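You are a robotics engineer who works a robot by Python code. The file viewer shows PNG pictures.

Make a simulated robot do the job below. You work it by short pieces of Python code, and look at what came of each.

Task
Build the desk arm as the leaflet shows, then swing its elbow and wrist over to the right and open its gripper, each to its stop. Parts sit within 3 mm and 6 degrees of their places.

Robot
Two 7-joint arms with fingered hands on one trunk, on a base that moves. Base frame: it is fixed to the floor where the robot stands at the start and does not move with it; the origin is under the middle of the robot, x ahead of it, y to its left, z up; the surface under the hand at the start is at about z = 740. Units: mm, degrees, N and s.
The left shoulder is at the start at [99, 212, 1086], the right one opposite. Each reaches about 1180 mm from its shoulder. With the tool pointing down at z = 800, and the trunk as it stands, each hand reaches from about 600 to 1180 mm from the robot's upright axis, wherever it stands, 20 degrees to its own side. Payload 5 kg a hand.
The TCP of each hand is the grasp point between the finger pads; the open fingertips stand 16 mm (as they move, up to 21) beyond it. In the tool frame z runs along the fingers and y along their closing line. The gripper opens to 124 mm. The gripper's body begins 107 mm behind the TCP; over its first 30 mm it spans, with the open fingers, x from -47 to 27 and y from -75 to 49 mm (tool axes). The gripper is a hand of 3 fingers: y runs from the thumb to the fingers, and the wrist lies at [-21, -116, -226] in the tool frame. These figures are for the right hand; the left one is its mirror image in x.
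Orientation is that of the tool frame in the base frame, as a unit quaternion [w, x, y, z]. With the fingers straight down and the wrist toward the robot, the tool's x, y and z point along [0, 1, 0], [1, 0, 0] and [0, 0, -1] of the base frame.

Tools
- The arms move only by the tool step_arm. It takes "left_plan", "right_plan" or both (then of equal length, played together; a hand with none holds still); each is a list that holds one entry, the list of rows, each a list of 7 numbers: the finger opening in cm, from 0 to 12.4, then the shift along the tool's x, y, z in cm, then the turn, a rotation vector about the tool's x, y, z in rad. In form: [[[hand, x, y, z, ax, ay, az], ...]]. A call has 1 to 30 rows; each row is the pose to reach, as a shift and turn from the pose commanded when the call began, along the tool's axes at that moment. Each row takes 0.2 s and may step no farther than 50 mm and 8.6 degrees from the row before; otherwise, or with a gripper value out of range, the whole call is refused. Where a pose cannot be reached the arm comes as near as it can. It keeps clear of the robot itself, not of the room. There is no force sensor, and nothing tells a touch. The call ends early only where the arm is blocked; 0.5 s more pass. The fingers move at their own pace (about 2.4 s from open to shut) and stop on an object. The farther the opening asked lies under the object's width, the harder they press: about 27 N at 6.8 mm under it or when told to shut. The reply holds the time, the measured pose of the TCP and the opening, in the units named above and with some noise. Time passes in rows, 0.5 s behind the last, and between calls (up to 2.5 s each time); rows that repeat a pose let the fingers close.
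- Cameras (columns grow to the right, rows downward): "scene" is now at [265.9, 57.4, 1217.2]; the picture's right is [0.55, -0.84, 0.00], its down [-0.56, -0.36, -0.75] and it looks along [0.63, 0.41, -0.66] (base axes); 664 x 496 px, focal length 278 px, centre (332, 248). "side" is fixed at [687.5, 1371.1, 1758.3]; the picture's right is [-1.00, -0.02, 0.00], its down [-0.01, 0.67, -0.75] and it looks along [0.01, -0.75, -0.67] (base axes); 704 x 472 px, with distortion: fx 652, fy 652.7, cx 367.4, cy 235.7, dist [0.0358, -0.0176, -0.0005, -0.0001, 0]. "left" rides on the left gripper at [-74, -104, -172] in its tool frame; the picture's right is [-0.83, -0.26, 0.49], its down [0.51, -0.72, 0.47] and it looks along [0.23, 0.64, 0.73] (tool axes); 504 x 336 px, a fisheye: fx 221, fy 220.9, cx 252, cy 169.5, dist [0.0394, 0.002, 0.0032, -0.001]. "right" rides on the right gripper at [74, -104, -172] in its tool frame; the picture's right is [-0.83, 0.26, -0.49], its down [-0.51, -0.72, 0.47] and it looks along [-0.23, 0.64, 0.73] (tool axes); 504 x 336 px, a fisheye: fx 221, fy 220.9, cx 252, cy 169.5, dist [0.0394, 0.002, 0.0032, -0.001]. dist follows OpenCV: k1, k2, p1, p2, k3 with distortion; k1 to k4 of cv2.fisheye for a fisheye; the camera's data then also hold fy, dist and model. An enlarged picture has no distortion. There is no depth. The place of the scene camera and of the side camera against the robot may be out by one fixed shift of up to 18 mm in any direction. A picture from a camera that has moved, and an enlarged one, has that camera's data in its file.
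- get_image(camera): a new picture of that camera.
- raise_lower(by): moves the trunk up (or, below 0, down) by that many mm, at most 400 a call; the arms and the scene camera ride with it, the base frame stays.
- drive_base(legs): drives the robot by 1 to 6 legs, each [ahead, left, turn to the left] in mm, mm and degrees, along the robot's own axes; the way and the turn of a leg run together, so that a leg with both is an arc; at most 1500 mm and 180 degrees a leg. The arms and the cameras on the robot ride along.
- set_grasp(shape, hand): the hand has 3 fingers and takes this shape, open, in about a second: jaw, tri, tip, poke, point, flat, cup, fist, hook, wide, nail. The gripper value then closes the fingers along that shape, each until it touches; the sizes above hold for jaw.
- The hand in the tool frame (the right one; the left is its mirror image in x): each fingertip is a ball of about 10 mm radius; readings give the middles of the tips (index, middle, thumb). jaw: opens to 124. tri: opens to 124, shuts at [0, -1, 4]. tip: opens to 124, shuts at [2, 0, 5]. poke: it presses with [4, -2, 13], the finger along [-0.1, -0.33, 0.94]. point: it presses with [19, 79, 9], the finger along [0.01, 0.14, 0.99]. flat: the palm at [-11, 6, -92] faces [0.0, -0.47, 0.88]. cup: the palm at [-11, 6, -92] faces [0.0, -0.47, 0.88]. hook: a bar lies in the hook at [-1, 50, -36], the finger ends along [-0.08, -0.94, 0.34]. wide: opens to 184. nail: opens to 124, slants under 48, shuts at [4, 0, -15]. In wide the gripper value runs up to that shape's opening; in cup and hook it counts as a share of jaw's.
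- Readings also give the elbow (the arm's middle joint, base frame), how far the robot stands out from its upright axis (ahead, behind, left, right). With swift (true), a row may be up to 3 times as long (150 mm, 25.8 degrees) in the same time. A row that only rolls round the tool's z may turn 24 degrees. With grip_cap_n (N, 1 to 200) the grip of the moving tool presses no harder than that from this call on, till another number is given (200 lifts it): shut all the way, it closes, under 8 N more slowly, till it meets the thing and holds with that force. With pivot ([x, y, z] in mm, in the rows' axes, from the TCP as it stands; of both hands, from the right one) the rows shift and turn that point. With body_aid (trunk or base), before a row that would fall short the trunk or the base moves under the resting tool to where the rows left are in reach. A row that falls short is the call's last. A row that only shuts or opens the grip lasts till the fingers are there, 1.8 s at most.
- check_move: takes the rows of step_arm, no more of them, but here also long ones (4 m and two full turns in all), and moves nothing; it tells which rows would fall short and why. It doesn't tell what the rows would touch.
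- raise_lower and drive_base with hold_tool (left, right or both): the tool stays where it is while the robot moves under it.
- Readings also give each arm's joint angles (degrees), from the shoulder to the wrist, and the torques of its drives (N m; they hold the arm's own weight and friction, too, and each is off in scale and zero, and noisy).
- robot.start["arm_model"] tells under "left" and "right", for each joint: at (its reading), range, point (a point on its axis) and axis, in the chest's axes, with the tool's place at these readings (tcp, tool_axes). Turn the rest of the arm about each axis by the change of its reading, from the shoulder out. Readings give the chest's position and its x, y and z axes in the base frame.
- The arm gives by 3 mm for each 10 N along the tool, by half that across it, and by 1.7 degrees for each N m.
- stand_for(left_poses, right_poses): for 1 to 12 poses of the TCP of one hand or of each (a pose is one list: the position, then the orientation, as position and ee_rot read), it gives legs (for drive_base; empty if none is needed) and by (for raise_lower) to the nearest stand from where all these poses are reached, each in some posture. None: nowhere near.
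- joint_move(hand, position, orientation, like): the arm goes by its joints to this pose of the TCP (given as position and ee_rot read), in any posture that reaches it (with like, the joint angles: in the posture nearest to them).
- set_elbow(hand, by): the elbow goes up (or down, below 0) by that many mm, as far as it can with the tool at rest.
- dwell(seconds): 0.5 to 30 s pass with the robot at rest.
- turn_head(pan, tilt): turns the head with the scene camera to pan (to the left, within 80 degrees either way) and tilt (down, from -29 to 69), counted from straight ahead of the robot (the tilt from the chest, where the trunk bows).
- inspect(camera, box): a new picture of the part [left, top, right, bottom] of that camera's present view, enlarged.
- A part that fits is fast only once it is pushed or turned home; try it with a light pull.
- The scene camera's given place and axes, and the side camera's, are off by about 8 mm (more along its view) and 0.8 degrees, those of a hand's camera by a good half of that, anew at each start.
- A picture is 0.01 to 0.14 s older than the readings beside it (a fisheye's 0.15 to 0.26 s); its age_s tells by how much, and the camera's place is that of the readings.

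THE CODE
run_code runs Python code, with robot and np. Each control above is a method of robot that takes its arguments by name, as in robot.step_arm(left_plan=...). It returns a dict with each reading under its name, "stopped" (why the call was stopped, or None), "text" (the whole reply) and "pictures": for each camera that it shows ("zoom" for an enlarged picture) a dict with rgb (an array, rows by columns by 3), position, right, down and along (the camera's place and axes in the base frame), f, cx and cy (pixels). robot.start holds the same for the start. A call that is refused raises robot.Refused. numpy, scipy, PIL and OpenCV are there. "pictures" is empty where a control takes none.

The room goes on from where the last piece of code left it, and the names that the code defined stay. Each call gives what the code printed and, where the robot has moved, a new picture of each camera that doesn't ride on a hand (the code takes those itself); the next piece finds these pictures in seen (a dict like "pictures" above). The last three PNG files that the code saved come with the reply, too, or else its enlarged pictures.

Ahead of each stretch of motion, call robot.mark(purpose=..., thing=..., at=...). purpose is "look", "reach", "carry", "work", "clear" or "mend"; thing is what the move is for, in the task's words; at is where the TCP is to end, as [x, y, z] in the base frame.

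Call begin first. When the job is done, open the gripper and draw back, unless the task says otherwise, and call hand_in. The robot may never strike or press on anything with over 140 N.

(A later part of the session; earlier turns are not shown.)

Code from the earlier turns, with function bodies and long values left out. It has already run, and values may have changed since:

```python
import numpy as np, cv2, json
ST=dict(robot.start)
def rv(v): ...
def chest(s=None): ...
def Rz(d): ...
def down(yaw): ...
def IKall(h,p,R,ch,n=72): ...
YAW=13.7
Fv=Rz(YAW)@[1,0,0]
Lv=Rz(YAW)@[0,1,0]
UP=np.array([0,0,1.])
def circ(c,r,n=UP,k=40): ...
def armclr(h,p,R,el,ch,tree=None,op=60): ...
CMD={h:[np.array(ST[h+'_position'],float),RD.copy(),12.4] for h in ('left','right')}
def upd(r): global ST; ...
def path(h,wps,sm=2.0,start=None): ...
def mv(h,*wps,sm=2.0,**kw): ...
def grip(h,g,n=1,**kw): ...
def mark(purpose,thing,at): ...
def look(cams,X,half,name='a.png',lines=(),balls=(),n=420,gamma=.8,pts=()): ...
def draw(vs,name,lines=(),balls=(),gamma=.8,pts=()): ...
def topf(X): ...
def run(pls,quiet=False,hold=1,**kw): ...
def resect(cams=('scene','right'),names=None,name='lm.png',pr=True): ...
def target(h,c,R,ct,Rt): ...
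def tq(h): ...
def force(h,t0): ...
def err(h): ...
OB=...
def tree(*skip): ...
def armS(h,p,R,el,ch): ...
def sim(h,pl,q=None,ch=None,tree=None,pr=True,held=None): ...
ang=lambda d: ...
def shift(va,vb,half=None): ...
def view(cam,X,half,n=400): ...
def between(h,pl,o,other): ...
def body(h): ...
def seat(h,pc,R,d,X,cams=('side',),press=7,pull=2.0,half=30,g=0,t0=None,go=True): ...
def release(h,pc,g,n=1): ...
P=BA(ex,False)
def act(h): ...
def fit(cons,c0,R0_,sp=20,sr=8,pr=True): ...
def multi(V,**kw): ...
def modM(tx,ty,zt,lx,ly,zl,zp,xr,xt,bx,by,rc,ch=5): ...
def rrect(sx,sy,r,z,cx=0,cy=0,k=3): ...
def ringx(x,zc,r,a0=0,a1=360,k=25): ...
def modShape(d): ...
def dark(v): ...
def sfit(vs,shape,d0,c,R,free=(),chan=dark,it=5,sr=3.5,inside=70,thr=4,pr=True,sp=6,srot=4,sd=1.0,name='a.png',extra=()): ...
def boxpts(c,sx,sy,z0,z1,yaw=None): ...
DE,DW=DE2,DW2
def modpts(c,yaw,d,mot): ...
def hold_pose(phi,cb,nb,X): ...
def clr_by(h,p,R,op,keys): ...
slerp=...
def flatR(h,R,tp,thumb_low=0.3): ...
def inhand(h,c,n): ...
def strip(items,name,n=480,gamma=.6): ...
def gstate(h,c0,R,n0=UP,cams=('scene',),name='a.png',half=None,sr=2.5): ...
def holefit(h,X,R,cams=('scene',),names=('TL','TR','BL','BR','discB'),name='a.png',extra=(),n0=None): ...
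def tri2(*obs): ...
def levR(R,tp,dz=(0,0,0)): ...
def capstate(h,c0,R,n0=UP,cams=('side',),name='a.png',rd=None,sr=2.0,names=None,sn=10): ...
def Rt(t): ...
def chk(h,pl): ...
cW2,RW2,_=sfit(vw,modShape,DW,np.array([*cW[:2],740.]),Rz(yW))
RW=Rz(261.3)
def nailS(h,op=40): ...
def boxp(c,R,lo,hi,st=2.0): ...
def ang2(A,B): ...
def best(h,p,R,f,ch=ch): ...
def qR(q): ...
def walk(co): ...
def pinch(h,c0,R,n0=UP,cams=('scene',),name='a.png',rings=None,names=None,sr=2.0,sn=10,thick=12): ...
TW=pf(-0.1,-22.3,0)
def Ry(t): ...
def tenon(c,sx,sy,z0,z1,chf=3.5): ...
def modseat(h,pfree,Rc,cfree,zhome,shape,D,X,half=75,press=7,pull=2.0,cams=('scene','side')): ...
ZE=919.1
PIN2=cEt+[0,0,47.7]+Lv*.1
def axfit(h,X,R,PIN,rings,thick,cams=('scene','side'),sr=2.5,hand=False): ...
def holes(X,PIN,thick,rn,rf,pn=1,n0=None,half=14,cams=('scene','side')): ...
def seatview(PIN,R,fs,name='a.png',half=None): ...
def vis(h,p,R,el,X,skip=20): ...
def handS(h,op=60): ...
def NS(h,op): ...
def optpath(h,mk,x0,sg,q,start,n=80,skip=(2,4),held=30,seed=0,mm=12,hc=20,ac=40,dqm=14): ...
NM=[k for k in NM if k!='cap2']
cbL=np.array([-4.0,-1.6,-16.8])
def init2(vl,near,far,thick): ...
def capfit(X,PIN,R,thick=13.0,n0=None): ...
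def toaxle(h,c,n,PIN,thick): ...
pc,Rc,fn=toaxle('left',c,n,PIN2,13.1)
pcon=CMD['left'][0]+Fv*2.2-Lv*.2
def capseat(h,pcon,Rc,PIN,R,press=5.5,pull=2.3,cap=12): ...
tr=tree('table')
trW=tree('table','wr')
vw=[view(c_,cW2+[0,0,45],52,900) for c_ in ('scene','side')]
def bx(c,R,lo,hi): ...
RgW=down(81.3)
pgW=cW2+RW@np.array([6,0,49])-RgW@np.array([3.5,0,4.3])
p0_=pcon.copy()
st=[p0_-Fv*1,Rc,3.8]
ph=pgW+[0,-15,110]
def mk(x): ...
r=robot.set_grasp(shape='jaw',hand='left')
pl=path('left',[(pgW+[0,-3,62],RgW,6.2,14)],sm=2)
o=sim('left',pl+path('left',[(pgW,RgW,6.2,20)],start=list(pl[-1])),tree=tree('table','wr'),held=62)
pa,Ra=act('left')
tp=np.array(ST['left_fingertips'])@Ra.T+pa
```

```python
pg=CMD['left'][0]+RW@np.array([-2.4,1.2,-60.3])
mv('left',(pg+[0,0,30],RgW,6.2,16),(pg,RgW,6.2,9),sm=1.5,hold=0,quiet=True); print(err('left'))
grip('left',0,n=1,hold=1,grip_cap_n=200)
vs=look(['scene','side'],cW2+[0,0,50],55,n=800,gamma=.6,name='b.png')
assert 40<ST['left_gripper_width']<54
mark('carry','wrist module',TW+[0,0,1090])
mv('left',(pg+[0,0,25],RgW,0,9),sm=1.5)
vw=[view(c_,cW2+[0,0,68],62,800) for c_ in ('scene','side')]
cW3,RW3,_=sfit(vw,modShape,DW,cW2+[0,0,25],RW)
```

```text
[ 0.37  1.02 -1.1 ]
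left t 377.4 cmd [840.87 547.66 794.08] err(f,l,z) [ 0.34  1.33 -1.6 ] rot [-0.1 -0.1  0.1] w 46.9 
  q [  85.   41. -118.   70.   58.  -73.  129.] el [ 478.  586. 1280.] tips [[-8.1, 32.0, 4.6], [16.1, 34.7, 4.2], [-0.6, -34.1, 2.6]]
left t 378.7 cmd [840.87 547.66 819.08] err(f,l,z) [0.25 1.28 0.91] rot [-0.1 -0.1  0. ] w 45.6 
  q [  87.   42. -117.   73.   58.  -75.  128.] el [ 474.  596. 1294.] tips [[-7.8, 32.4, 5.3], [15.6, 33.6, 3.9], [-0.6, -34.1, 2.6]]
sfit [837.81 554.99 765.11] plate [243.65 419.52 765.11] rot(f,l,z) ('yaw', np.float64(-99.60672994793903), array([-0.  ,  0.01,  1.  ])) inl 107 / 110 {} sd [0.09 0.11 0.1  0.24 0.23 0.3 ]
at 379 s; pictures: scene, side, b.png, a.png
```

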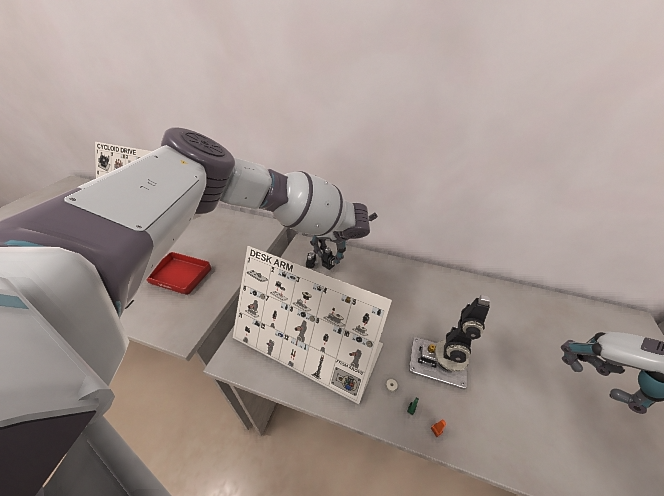

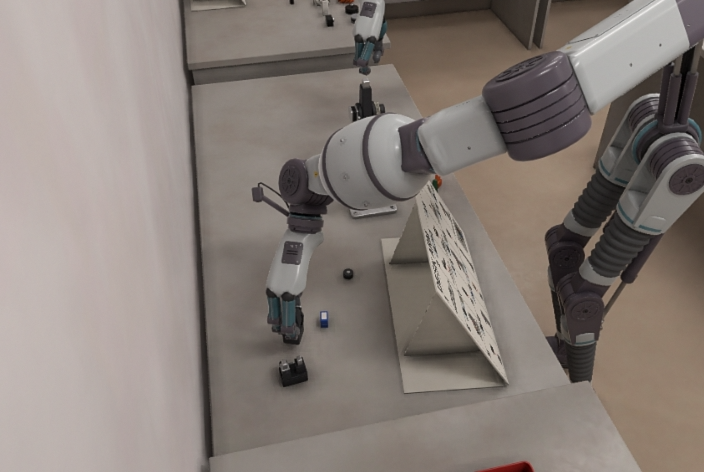

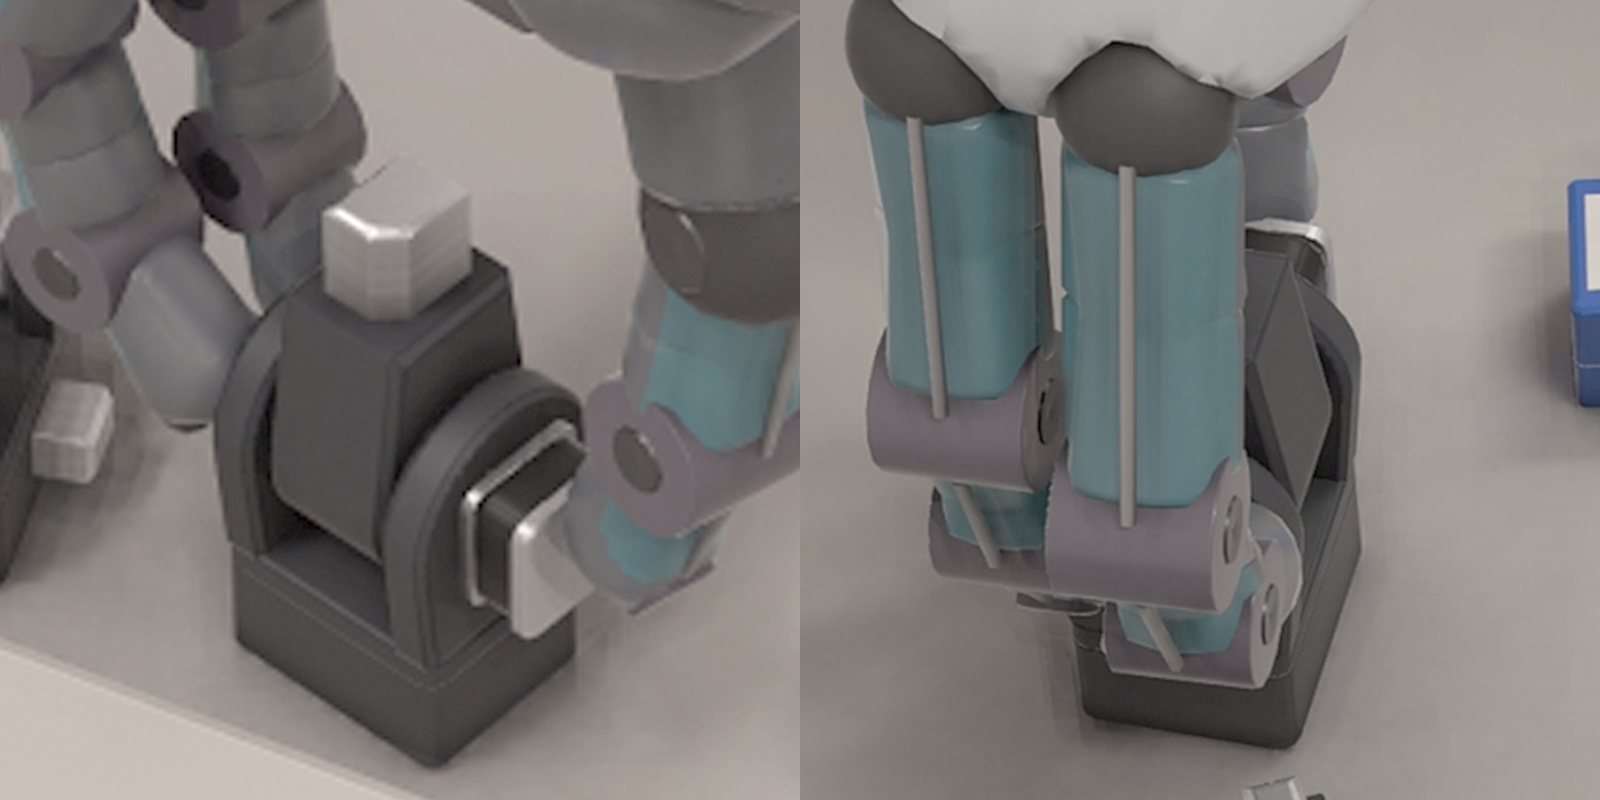

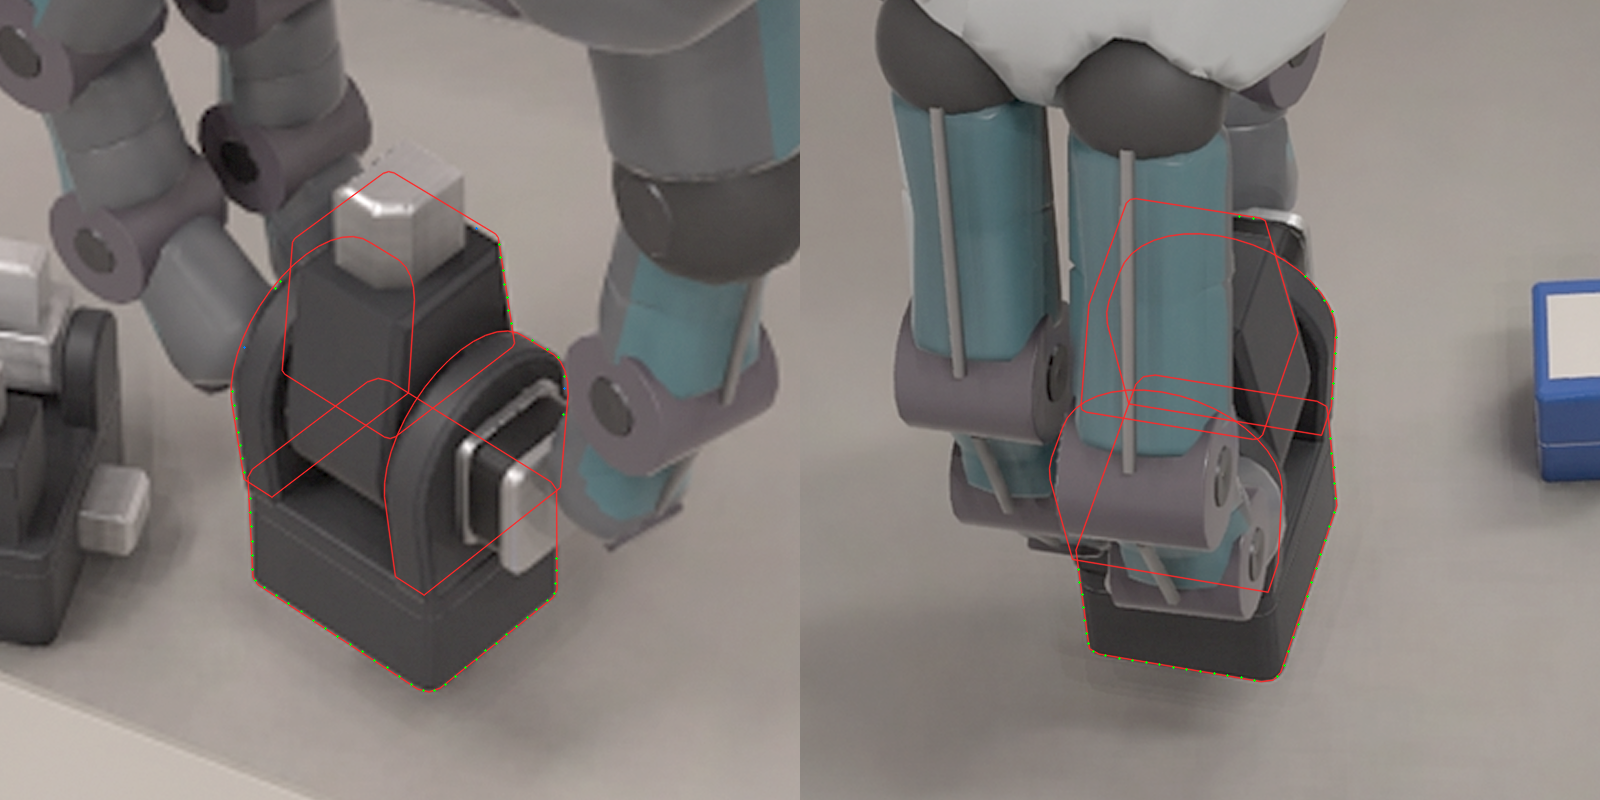

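```python
OB.pop('wr'); tr=tree('table'); ZW=ZE+113.9
p_,R_,_=CMD['left']
pe,Re=target('left',cW3,RW3,TW+[0,0,ZW+14+8],Rz(YAW))
y0=ang(R_[:,1]); tot=((ang(Re[:,1])-y0)%360)-360; Dres=Re@(Rz(tot)@R_).T; print(tot)
wps=[(p_+[-3,-10,80],Ry(0.02),0,25),(np.array([830,480,1000.]),Ry(.2),0,36,8),(np.array([800,330,1120.]),Ry(.56),0,38,8),(np.array([735,140,1150.]),Ry(.93),0,34,8),(pe+[0,0,16],Re,0,22),(pe,Re,0,10)]
pl=path('left',wps,sm=2.5); o=sim('left',pl,tree=tr,held=50); print([int(x[4]) for x in o]); print([int(x[5]) for x in o]); print([int(x[3]) for x in o]); chk('left',pl)
MPb=(modpts(cW3,ang(RW3[:,0]),DW,12)-p_)@R_
print([int(tr.query(MPb@R.T+p)[0].min()) for p,R,g in pl], between('left',pl,o,body('right')),vis('left',pe,Re,o[-1][1],TW+[0,0,ZW+20]))
resect(('scene','right'),names=NM,pr=False)
vs=look(['scene','right'],TW+[0,0,ZW+4],24,n=700,gamma=.7,lines=tenon(TW,14,18,ZW-.5,ZW+14)+tenon(TW,21.5,26.3,ZW-.5,ZW-.5,0.01))
```

```text
-246.43300145209756
left 39 rows; end q [  99.   20.  -98.   78.  129.  -95. -109.] elbow [ 566.  433. 1386.] maxerr 0.2 margin 20 hand 23 arm 77 dq 14
[23, 37, 60, 82, 105, 119, 119, 119, 121, 124, 129, 133, 136, 141, 146, 152, 160, 169, 174, 179, 184, 186, 186, 185, 170, 156, 142, 131, 118, 107, 98, 92, 86, 78, 71, 64, 57, 51, 49]
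[76, 87, 104, 119, 133, 145, 157, 169, 182, 195, 204, 212, 220, 230, 241, 251, 261, 254, 246, 237, 227, 219, 212, 205, 198, 193, 188, 185, 183, 183, 185, 189, 196, 206, 216, 224, 229, 229, 229]
[30, 30, 30, 29, 29, 29, 28, 28, 28, 27, 27, 27, 27, 27, 26, 26, 26, 27, 29, 32, 35, 38, 40, 41, 38, 36, 34, 33, 32, 32, 30, 26, 23, 22, 20, 19, 19, 19, 20]
every row is in reach
left fingertips at the last pose, as now bent (base frame): [[681.0, 74.0, 1104.0], [686.0, 50.0, 1105.0], [747.0, 83.0, 1105.0]]
[20, 28, 35, 53, 73, 93, 114, 135, 148, 149, 153, 158, 163, 168, 174, 173, 174, 176, 174, 173, 172, 169, 165, 161, 156, 151, 137, 124, 108, 91, 76, 63, 51, 40, 32, 24, 16, 10, 8] 164.69529717515218 {'scene': 94, 'side': 87}
at 379 s; pictures: scene, side, lm.png, a.png
```

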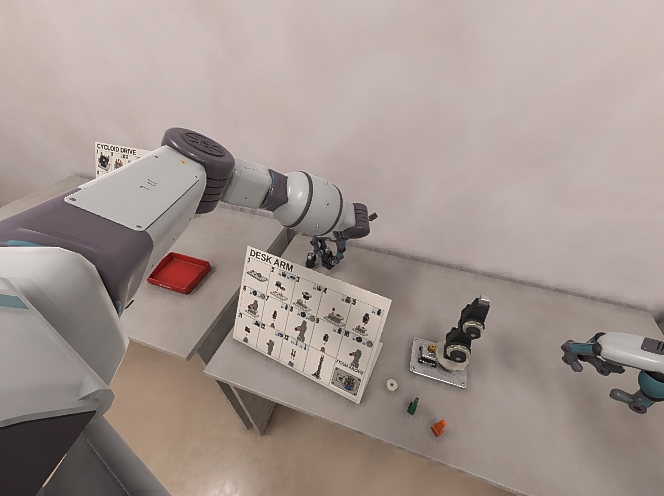

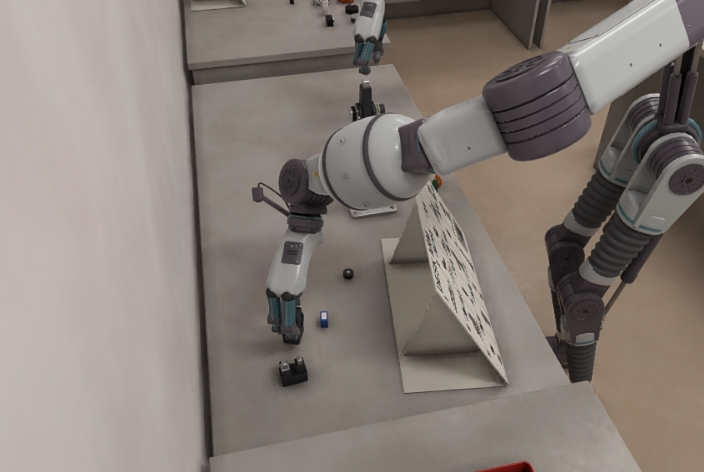

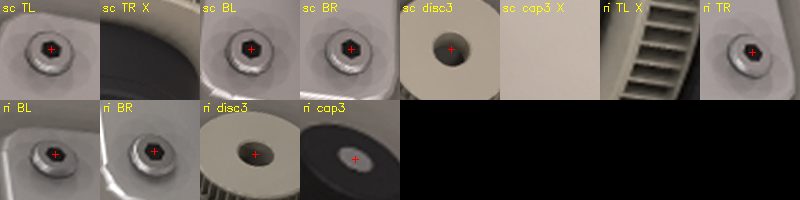

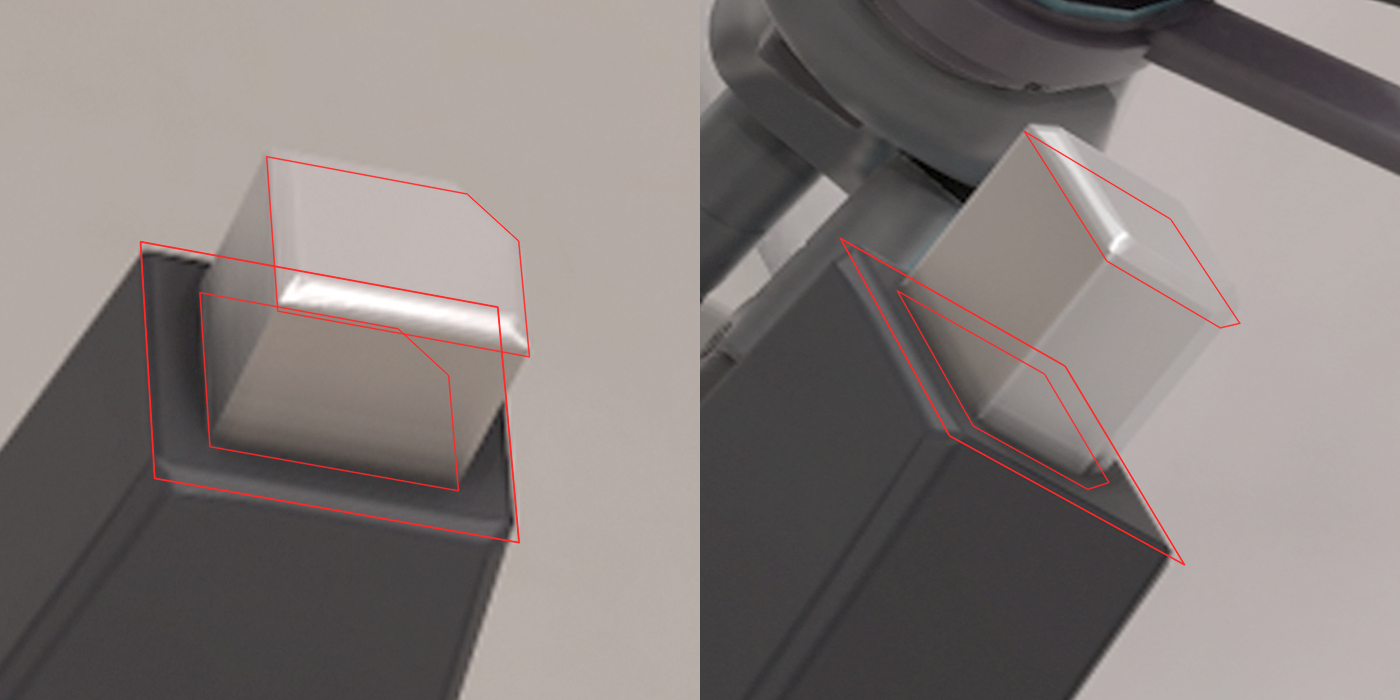

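```python
ZW=1034.0
pl=[(p+UP*min(1,i/30),R,g) for i,(p,R,g) in enumerate(pl)]
run({'left':pl[:20]},hold=0,quiet=True); print(ST['left_gripper_width']); assert ST['left_gripper_width']>40
run({'left':pl[20:]})
resect(('scene','side'),names=NM,pr=False)
vw=[view(c_,TW+[0,0,ZW+52],58,800) for c_ in ('scene','side')]
cW4,RW4,_=sfit(vw,modShape,DW,TW+[0,0,ZW+22],Rz(YAW)); print(topf(cW4)-topf(TW))
```

```text
45.7
left t 387.2 cmd [ 714.04   73.61 1109.85] err(f,l,z) [ 0.1   1.29 -0.76] rot [ 0.1 -0.  -0.2] w 45.7 
  q [ 100.   20.  -98.   78.  129.  -95. -109.] el [ 567.  432. 1388.] tips [[-9.3, 31.5, 4.9], [15.6, 33.6, 3.9], [-0.6, -34.1, 2.6]]
sfit [ 708.08   68.27 1055.8 ] plate [   0.29  -21.52 1055.8 ] rot(f,l,z) [0.26 0.11 1.33] inl 113 / 117 {} sd [0.1  0.09 0.08 0.22 0.26 0.25]
[   0.39    0.78 1055.8 ]
at 387 s; pictures: scene, side, lm.png, a.png
```

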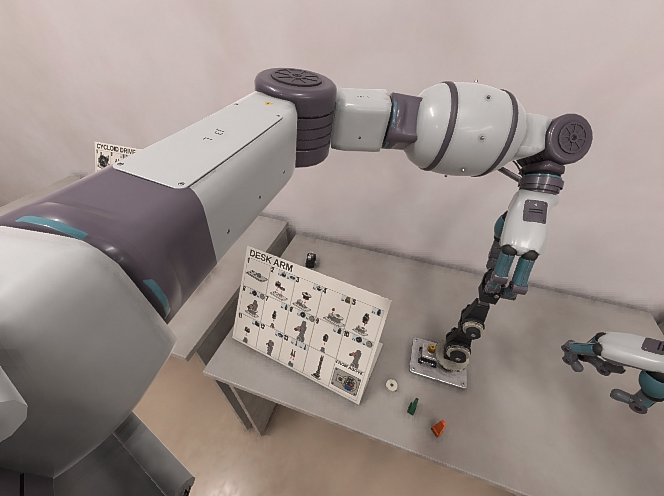

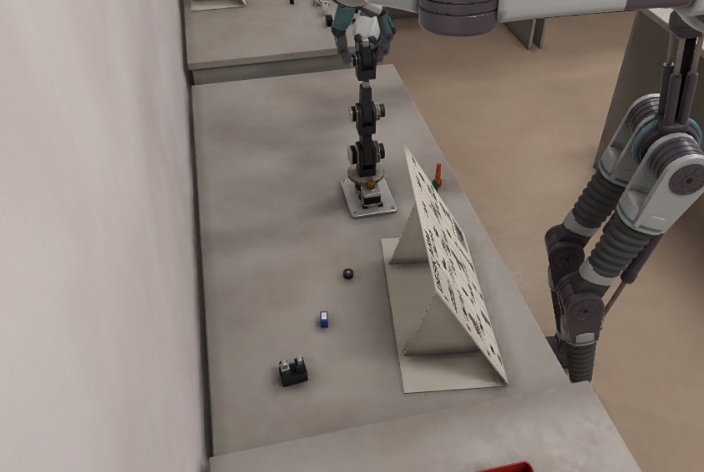

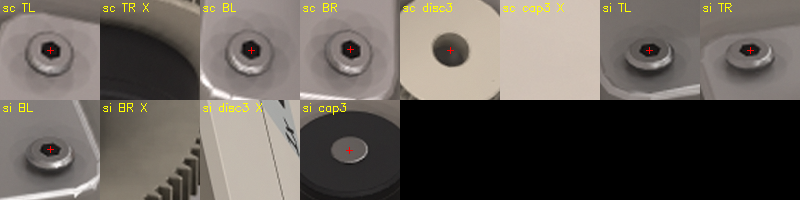

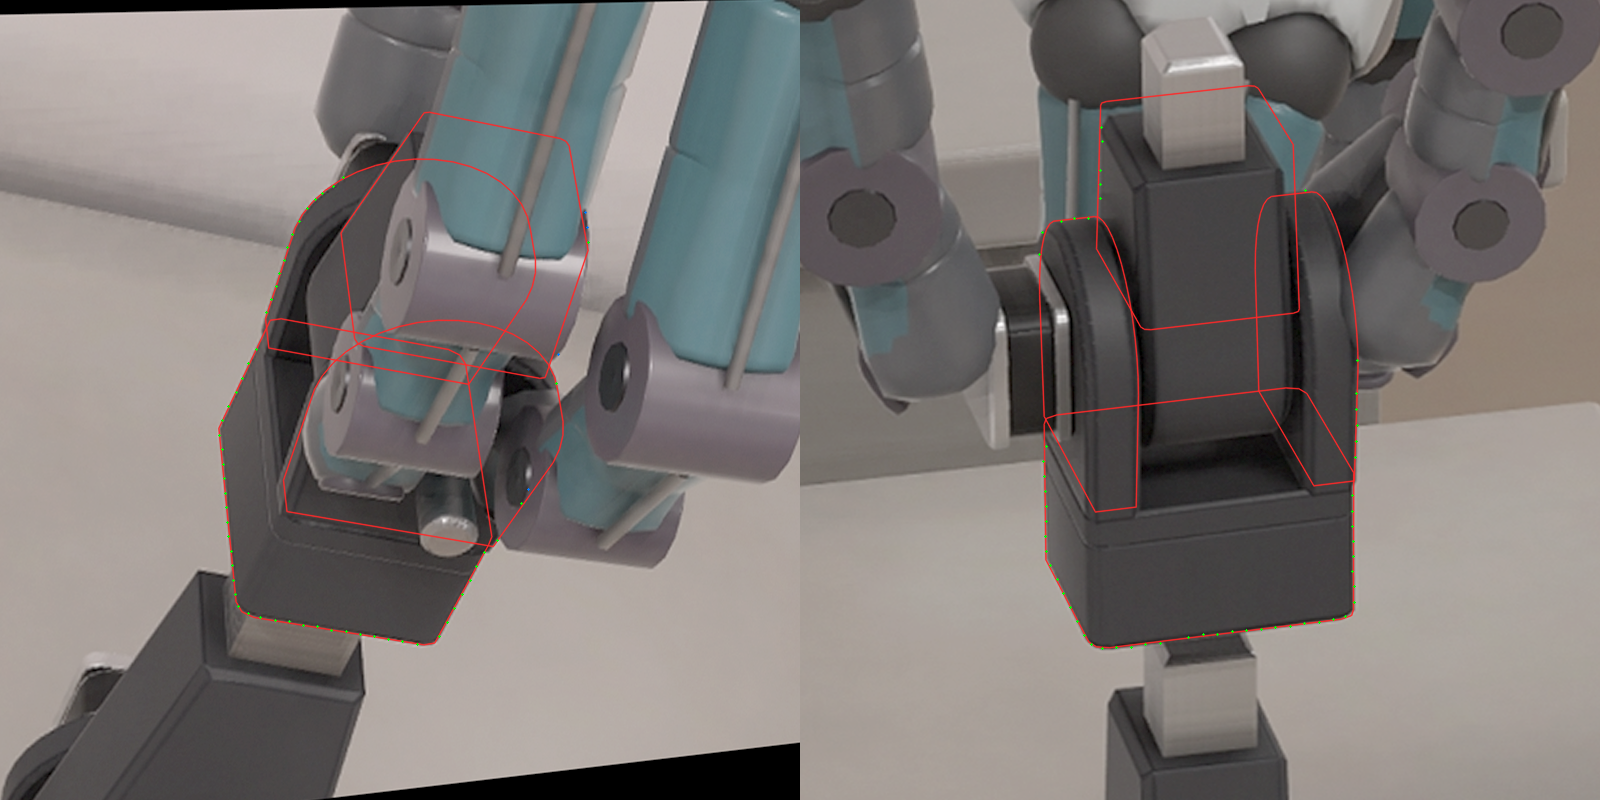

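```python
DW=dict(DW,lx=21.5,zl=73.4,ly=22.0)
pc,Rc=target('left',cW4,RW4,TW+[0,0,ZW],Rz(YAW)); t0=tq('left')
mv('left',(pc+[0,0,17],Rc,0,3,2),(pc+[0,0,2],Rc,0,4),sm=1.2)
print(force('left',t0))
vw=[view(c_,TW+[0,0,ZW+35],58,800) for c_ in ('scene','side')]
cW5,RW5,_=sfit(vw,modShape,DW,TW+[0,0,ZW+2],Rz(YAW)); print(topf(cW5)-topf(TW))
```

```text
left t 389.0 cmd [ 713.81   72.83 1090.06] err(f,l,z) [ 1.14  1.5  -2.06] rot [ 0.  -0.1  0.1] w 45.4 
  q [  98.   20.  -98.   78.  128.  -95. -110.] el [ 568.  434. 1370.] tips [[-8.7, 31.6, 5.0], [15.6, 33.6, 3.9], [-0.6, -34.1, 2.6]]
[-0.42  0.25  1.15]
sfit [ 708.14   67.6  1035.34] plate [   0.18  -22.17 1035.34] rot(f,l,z) [0.07 0.43 0.44] inl 89 / 92 {} sd [0.09 0.11 0.1  0.22 0.18 0.27]
[   0.28    0.13 1035.34]
at 389 s; pictures: scene, side, a.png
```

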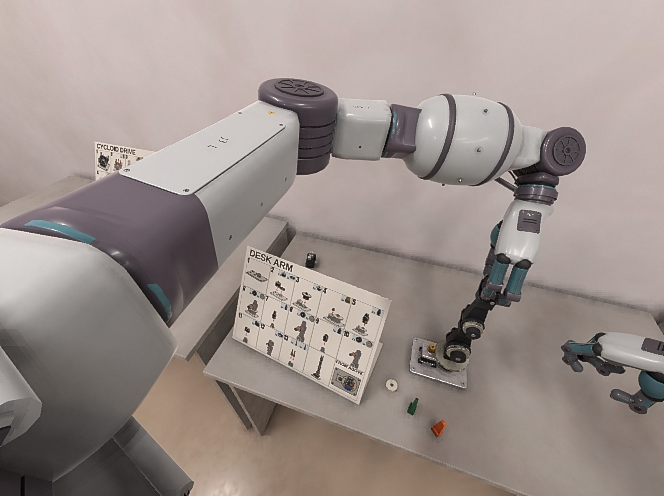

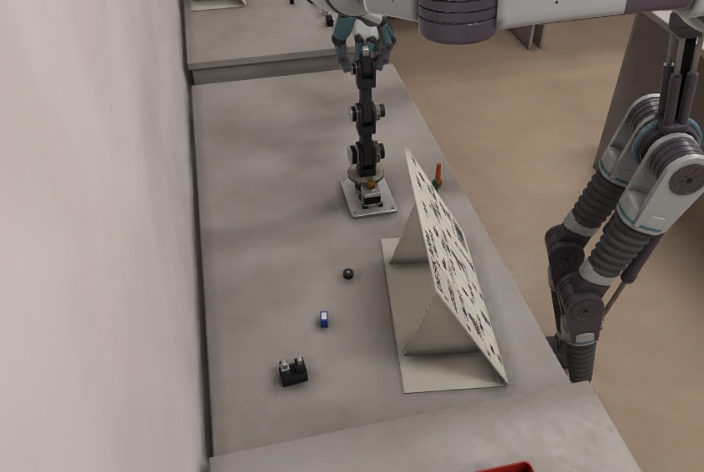

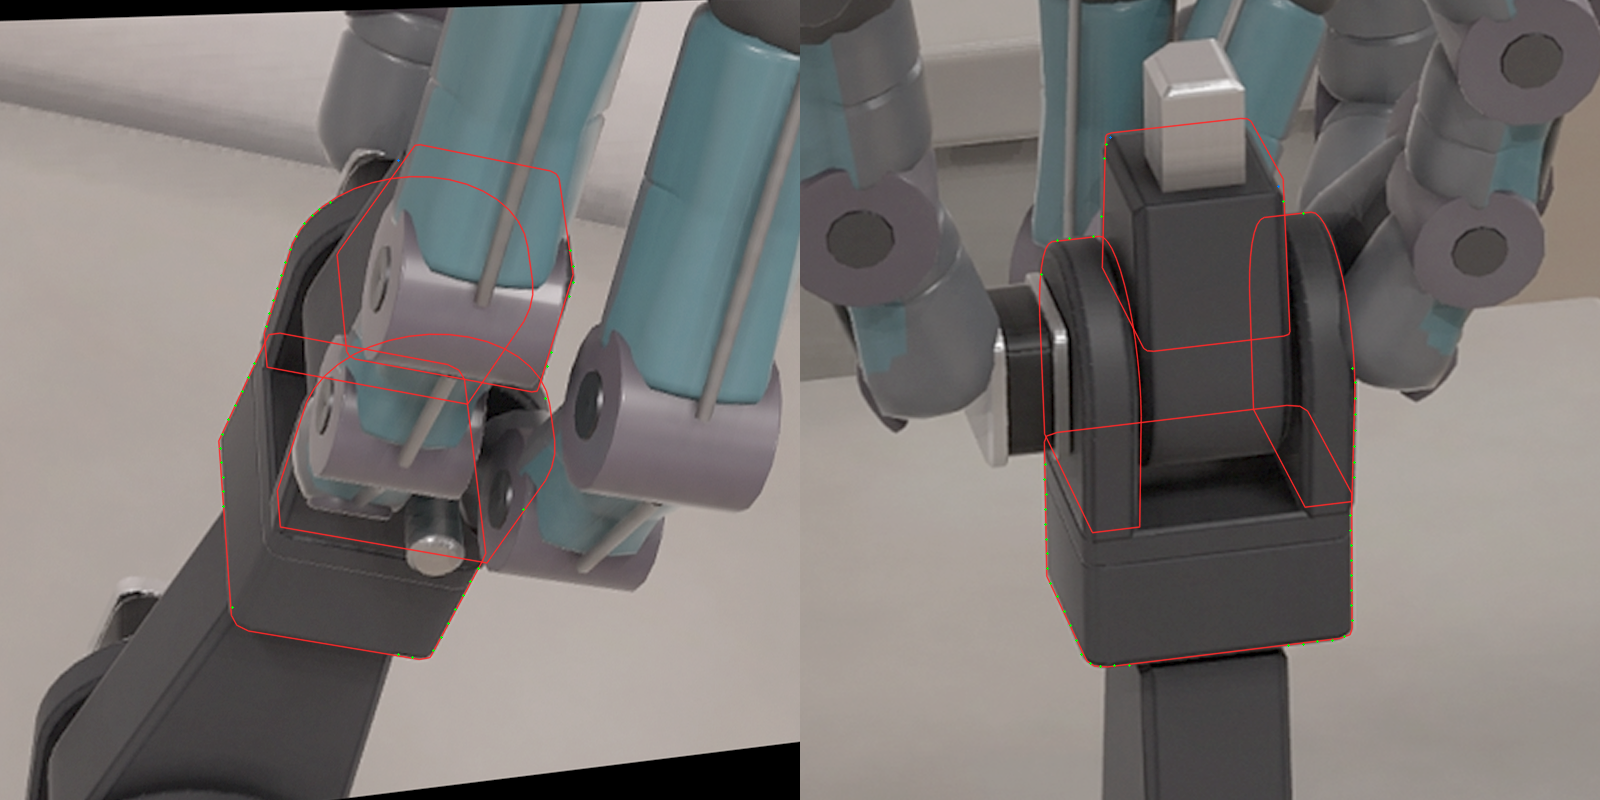

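```python
mark('work','wrist module',pc)
pcon,c1,c2=modseat('left',CMD['left'][0],Rc,cW5,1033.5,modShape,DW,TW+[0,0,ZW+35],half=58,press=6.5)
```

```text
press [0.13 0.56 3.55] [ -2.55   0.24 -11.62] 45.8
sfit [ 708.22   67.35 1033.03] plate [   0.2   -22.44 1033.03] rot(f,l,z) [ 0.33 -0.28  0.12] inl 91 / 96 {} sd [0.09 0.1  0.09 0.19 0.16 0.25]
pull [ 0.39  0.11 -2.48] [-1.43  0.17  6.94] 45.4
sfit [ 708.56   67.47 1033.14] plate [   0.56  -22.4  1033.14] rot(f,l,z) [ 0.24 -0.19  0.09] inl 85 / 90 {} sd [0.08 0.1  0.11 0.23 0.16 0.26]
moved by pull [0.34 0.12 0.11]
at 391 s; pictures: scene, side, a.png
```

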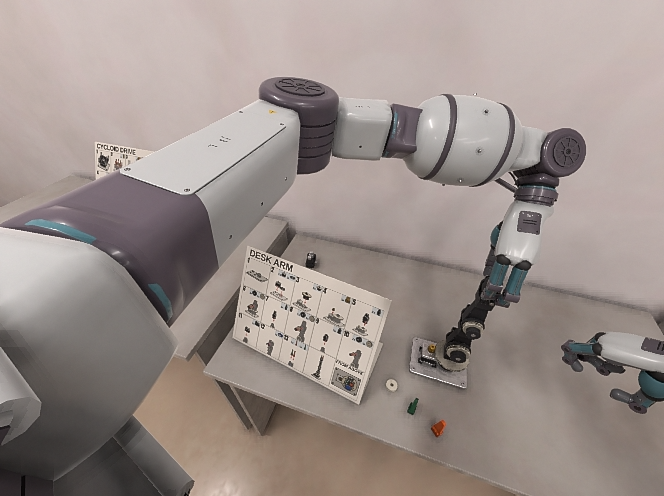

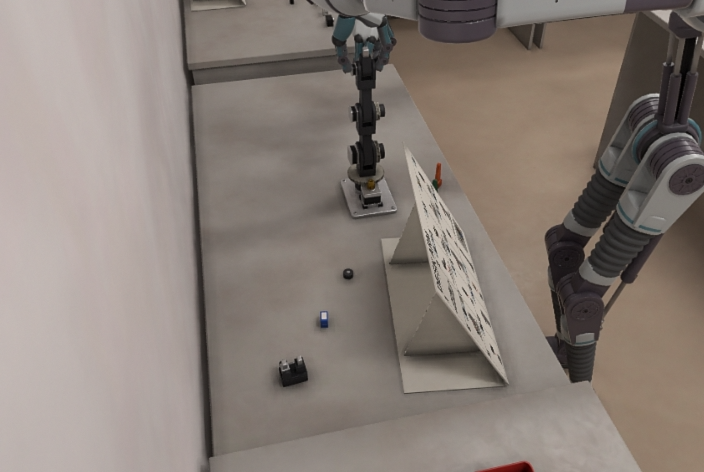

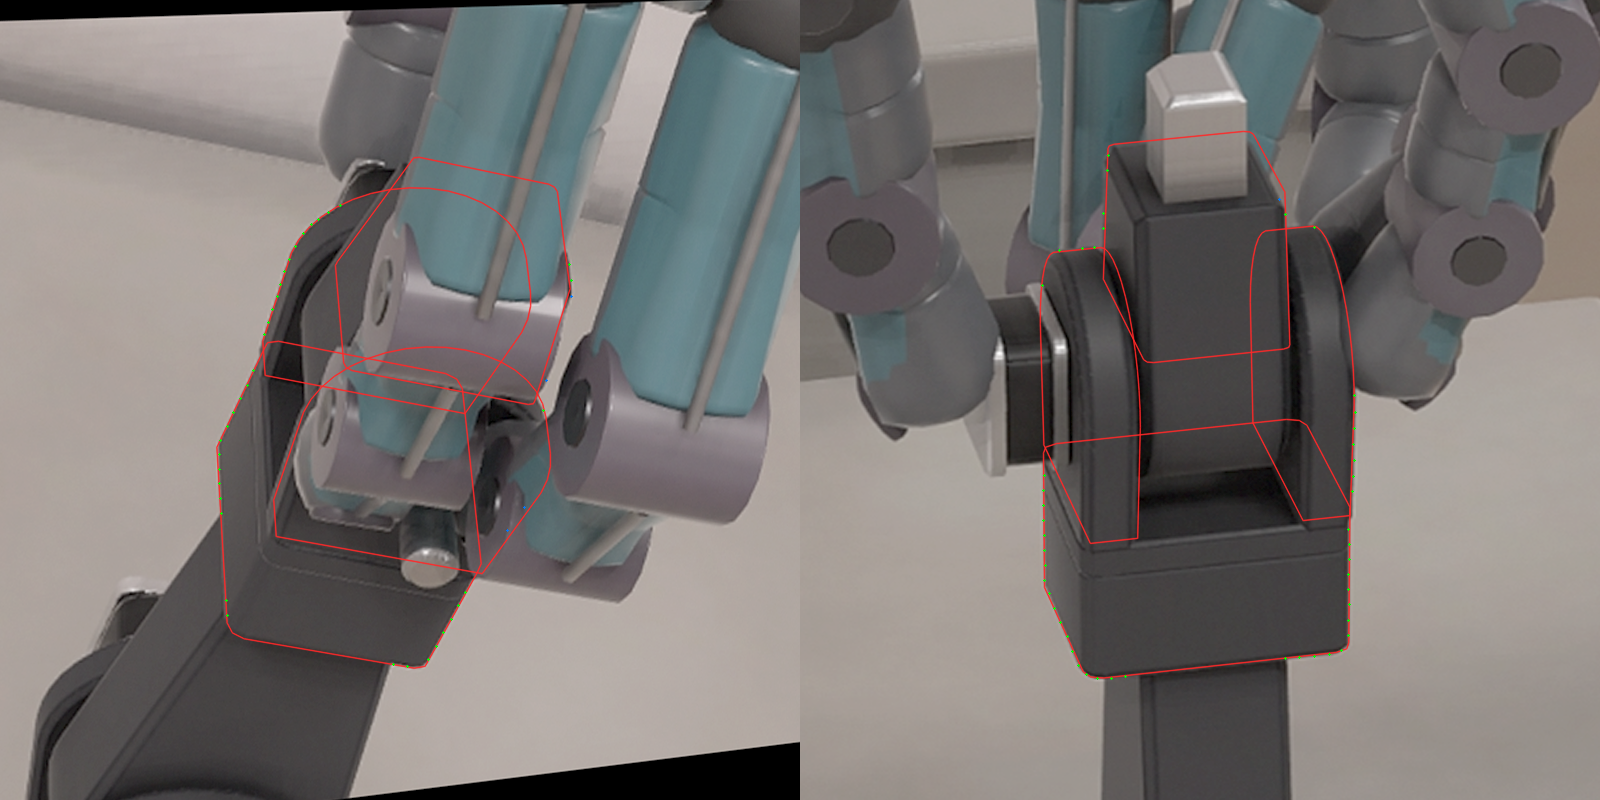

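```python
ZW=1033.1; cWt=TW+[0,0,ZW]; PIN3=cWt+[0,0,42.1]
OB['wrT']=modpts(cWt,YAW,DW,12); tr=tree('table')
c3=P['cap3'].copy(); d3=P['disc3'].copy(); FORCE={'left':'nail'}
for yaw in (-150,-135,-120,-105,-90,100,120):
    R=down(yaw); p=c3-R@cbL; Q,EL,mg=IKall('left',p,R,chest(),48)
    print('cap3',yaw,[(q.round().astype(int).tolist(),int(m),[int(a) for a in armclr('left',p,R,e,chest(),tr,32)]) for q,e,m in zip(Q,EL,mg) if q[5]<0 and m>5 and q[1]<90 and -130<q[2]<-105])
for yaw in (20,40,55,70,85,100):
    R=down(yaw); p=d3-R@np.array([3,-.7,-12]); Q,EL,mg=IKall('right',p,R,chest(),48)
    print('disc3',yaw,{k:v[0] for k,v in clr_by('right',p,R,40,['leaf','green','orange','tower','tt','motor']).items()},[(q.round().astype(int).tolist(),int(m),int(armclr('right',p,R,e,chest(),tr,40)[1])) for q,e,m in zip(Q,EL,mg) if q[5]<0 and m>5 and q[1]<90 and -70<q[2]<-55])
```

```text
cap3 -150 [([77, 30, -110, 51, 124, -81, -138], 33, [32, 32]), ([80, 29, -119, 51, 131, -78, -140], 28, [32, 41]), ([83, 27, -127, 51, 138, -75, -143], 20, [32, 49])]
cap3 -135 [([77, 33, -112, 54, 131, -73, -129], 33, [38, 28]), ([81, 31, -120, 54, 138, -71, -131], 25, [38, 38]), ([84, 29, -129, 54, 146, -69, -134], 18, [38, 46])]
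cap3 -120 [([78, 36, -113, 58, 136, -64, -119], 27, [47, 22]), ([82, 35, -122, 58, 144, -62, -122], 19, [47, 32])]
cap3 -105 [([79, 40, -114, 63, 140, -54, -109], 24, [57, 11]), ([83, 38, -124, 63, 149, -52, -113], 15, [57, 20])]
cap3 -90 [([74, 45, -106, 68, 132, -46, -94], 31, [56, -11]), ([79, 43, -116, 68, 142, -43, -98], 22, [56, 0]), ([84, 41, -125, 68, 152, -41, -104], 12, [56, 9])]
cap3 100 [([74, 32, -107, 79, 59, -92, 158], 14, [58, -25]), ([79, 31, -115, 79, 64, -88, 160], 11, [58, -13]), ([84, 28, -123, 79, 70, -84, 162], 9, [58, -5])]
cap3 120 []
disc3 20 {'leaf': 39, 'green': 21, 'orange': 83, 'tower': 84, 'tt': 80, 'motor': 56} [([30, 25, -68, 108, 2, -69, 53], 36, 112), ([24, 22, -61, 108, 0, -69, 46], 36, 112)]
disc3 40 {'leaf': 33, 'green': 7, 'orange': 69, 'tower': 87, 'tt': 93, 'motor': 67} [([31, 27, -66, 107, 15, -59, 30], 37, 106), ([26, 25, -59, 107, 14, -60, 23], 37, 106)]
disc3 55 {'leaf': 28, 'green': -4, 'orange': 60, 'tower': 88, 'tt': 98, 'motor': 77} [([33, 28, -65, 105, 29, -54, 10], 39, 90), ([27, 25, -58, 105, 28, -57, 4], 39, 90)]
disc3 70 {'leaf': 23, 'green': -8, 'orange': 56, 'tower': 79, 'tt': 98, 'motor': 82} [([35, 28, -64, 102, 43, -53, -11], 42, 61), ([30, 25, -57, 102, 42, -57, -17], 42, 61)]
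disc3 85 {'leaf': 18, 'green': -1, 'orange': 59, 'tower': 61, 'tt': 87, 'motor': 82} [([37, 27, -64, 98, 57, -56, -32], 46, 31), ([32, 24, -57, 98, 54, -61, -36], 46, 31)]
disc3 100 {'leaf': 13, 'green': 11, 'orange': 65, 'tower': 38, 'tt': 77, 'motor': 71} [([40, 25, -64, 94, 67, -62, -50], 47, 0), ([35, 22, -57, 94, 63, -67, -53], 45, 0)]
at 391 s; pictures: none, as the robot has not moved
```

```python
FORCE={}
RpL=down(-135)@rv(np.radians([-2,0,0])); phL=c3-RpL@cbL+[0,0,95]
plL=[(pcon,Rc,0),(pcon,Rc,6.4),(pcon,Rc,6.4)]+path('left',[(pcon+UP*66,Rc,6.4,18),(pcon+UP*70+[25,70,0],slerp(Rc,RpL,.3),6.4,32),(np.array([765,330,1000.]),RpL,6.4,42),(phL,RpL,6.4,32)],start=[pcon,Rc,6.4],sm=2.5)
oL=sim('left',plL,tree=tr); print([int(x[4]) for x in oL],[int(x[5]) for x in oL],vis('left',phL,RpL,oL[-1][1],PIN3-Fv*45)); chk('left',plL)
RpR=down(20)@rv(np.radians([-1.5,0,0])); mid=np.array([2.9,-.5,-15.2]); phR=d3-RpR@mid; phR[2]=740+23+15.2*-1
p2,R2,_=CMD['right']
plR=path('right',[(np.array([590,-40,930.]),slerp(R2,RpR,.5),4.0,40),(phR+[0,-15,135],RpR,4.0,36),(phR+[0,0,60],RpR,4.0,24),(phR,RpR,4.0,16)],sm=2.5)
oR=sim('right',plR,tree=tr); print([int(x[4]) for x in oR],[int(x[5]) for x in oR],[int(x[3]) for x in oR]); chk('right',plR)
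```

```text
left 23 rows; end q [  82.   39. -105.   64.  127.  -79. -121.] elbow [ 480.  576. 1260.] maxerr 0.2 margin 18 hand -8 arm 82 dq 3
[-7, -3, -3, -1, 5, 14, 18, 21, 20, 27, 43, 63, 83, 92, 89, 87, 80, 74, 77, 84, 73, 65, 62] [163, 163, 163, 166, 175, 189, 203, 217, 211, 194, 179, 167, 157, 146, 136, 129, 127, 129, 132, 121, 99, 86, 81] {'scene': 178, 'side': 61}
every row is in reach
left fingertips at the last pose, as now bent (base frame): [[713.0, 345.0, 827.0], [728.0, 328.0, 827.0], [766.0, 386.0, 826.0]]
right 20 rows; end q [ 35.  27. -74. 109.   1. -69.  59.] elbow [ 317. -307.  989.] maxerr 0.3 margin 16 hand 24 arm 122 dq 16
[135, 118, 93, 72, 52, 37, 29, 23, 30, 44, 64, 48, 40, 37, 33, 33, 31, 26, 25, 23] [286, 269, 246, 225, 211, 195, 176, 160, 150, 147, 151, 157, 159, 161, 152, 145, 138, 130, 123, 121] [40, 36, 30, 24, 19, 16, 15, 15, 16, 17, 19, 21, 23, 26, 28, 29, 31, 33, 34, 34]
every row is in reach
right fingertips at the last pose, as now bent (base frame): [[600.0, 186.0, 762.0], [570.0, 158.0, 804.0], [536.0, 163.0, 764.0]]
at 391 s; pictures: scene, side
```

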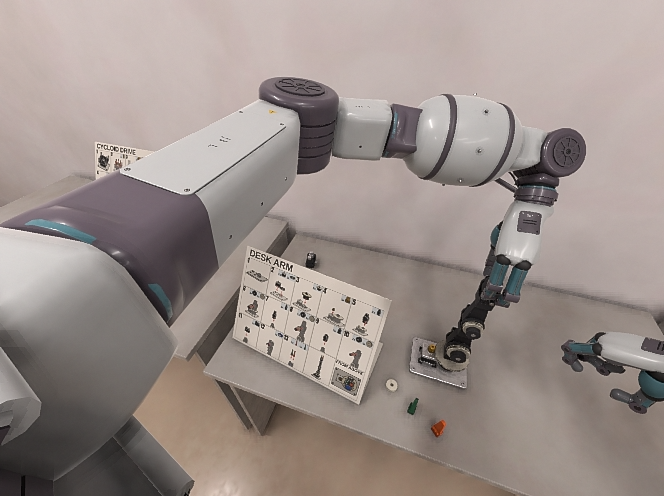

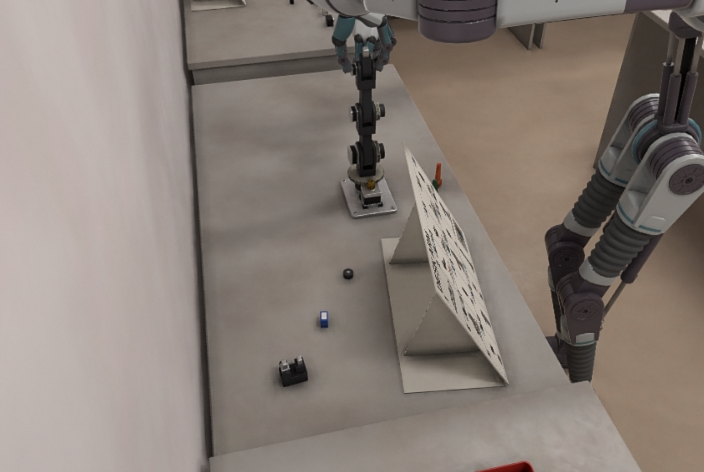

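```python
plR=path('right',[(np.array([572,-55,930.]),slerp(R2,RpR,.5),4.0,40),(phR+[0,-15,135],RpR,4.0,36),(phR+[0,0,60],RpR,4.0,24),(phR,RpR,4.0,16)],sm=2.5)
oR=sim('right',plR,tree=tr); assert min(x[4] for x in oR)>20
mark('clear','wrist module',phL)
run({'left':plL[:7]},hold=0,quiet=True)
mark('reach','small pulley',phR-[0,0,12])
run({'left':plL[7:],'right':plR})
resect(('scene','side','right'),names=NM,pr=False)
pa,Ra=act('right'); tp=np.array(ST['right_fingertips'])@Ra.T+pa; print(pa-CMD['right'][0],(tp-d3)@Rz(20))
vs=look(['scene','right'],d3+[0,0,6],42,n=640,balls=tp,lines=[circ(d3,15),circ(d3,4.35)])
vs=look(['scene','side'],PIN3-Fv*30,26,name='b.png',n=700,gamma=.7,lines=[circ(PIN3-Fv*f_,r_,Fv) for f_,r_ in ((20,4),(38.7,3.2),(37.8,4),(20,17.7))])
```

```text
right 20 rows; end q [ 35.  27. -73. 109.   1. -69.  59.] elbow [ 316. -306.  988.] maxerr 0.2 margin 14 hand 24 arm 122 dq 15
left t 398.4 cmd [741.94 361.11 830.85] err(f,l,z) [-0.32  0.9  -0.04] rot [ 0.  -0.2  0.1] w 63.1 
  q [  80.   40. -103.   64.  125.  -80. -121.] el [ 474.  576. 1254.] tips [[-7.7, 41.2, 4.9], [16.4, 40.7, 5.4], [0.0, -43.8, 3.1]]
right t 398.4 cmd [570.79 172.74 747.8 ] err(f,l,z) [-0.6 -1.3  0.1] rot [-0.1 -0.   0.3] w 40.7 
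  q [ 34.  27. -73. 110.   2. -69.  58.] el [ 314. -304.  983.] tips [[4.0, 29.7, -14.3], [-13.0, -3.8, -57.5], [3.2, -30.9, -17.0]]
[ 0.42 -2.75  1.1 ] [[ 29.62  -1.43  15.97]
 [ -5.03 -18.36  58.28]
 [-31.03  -2.48  16.93]]
at 398 s; pictures: scene, side, lm.png, a.png, b.png
```

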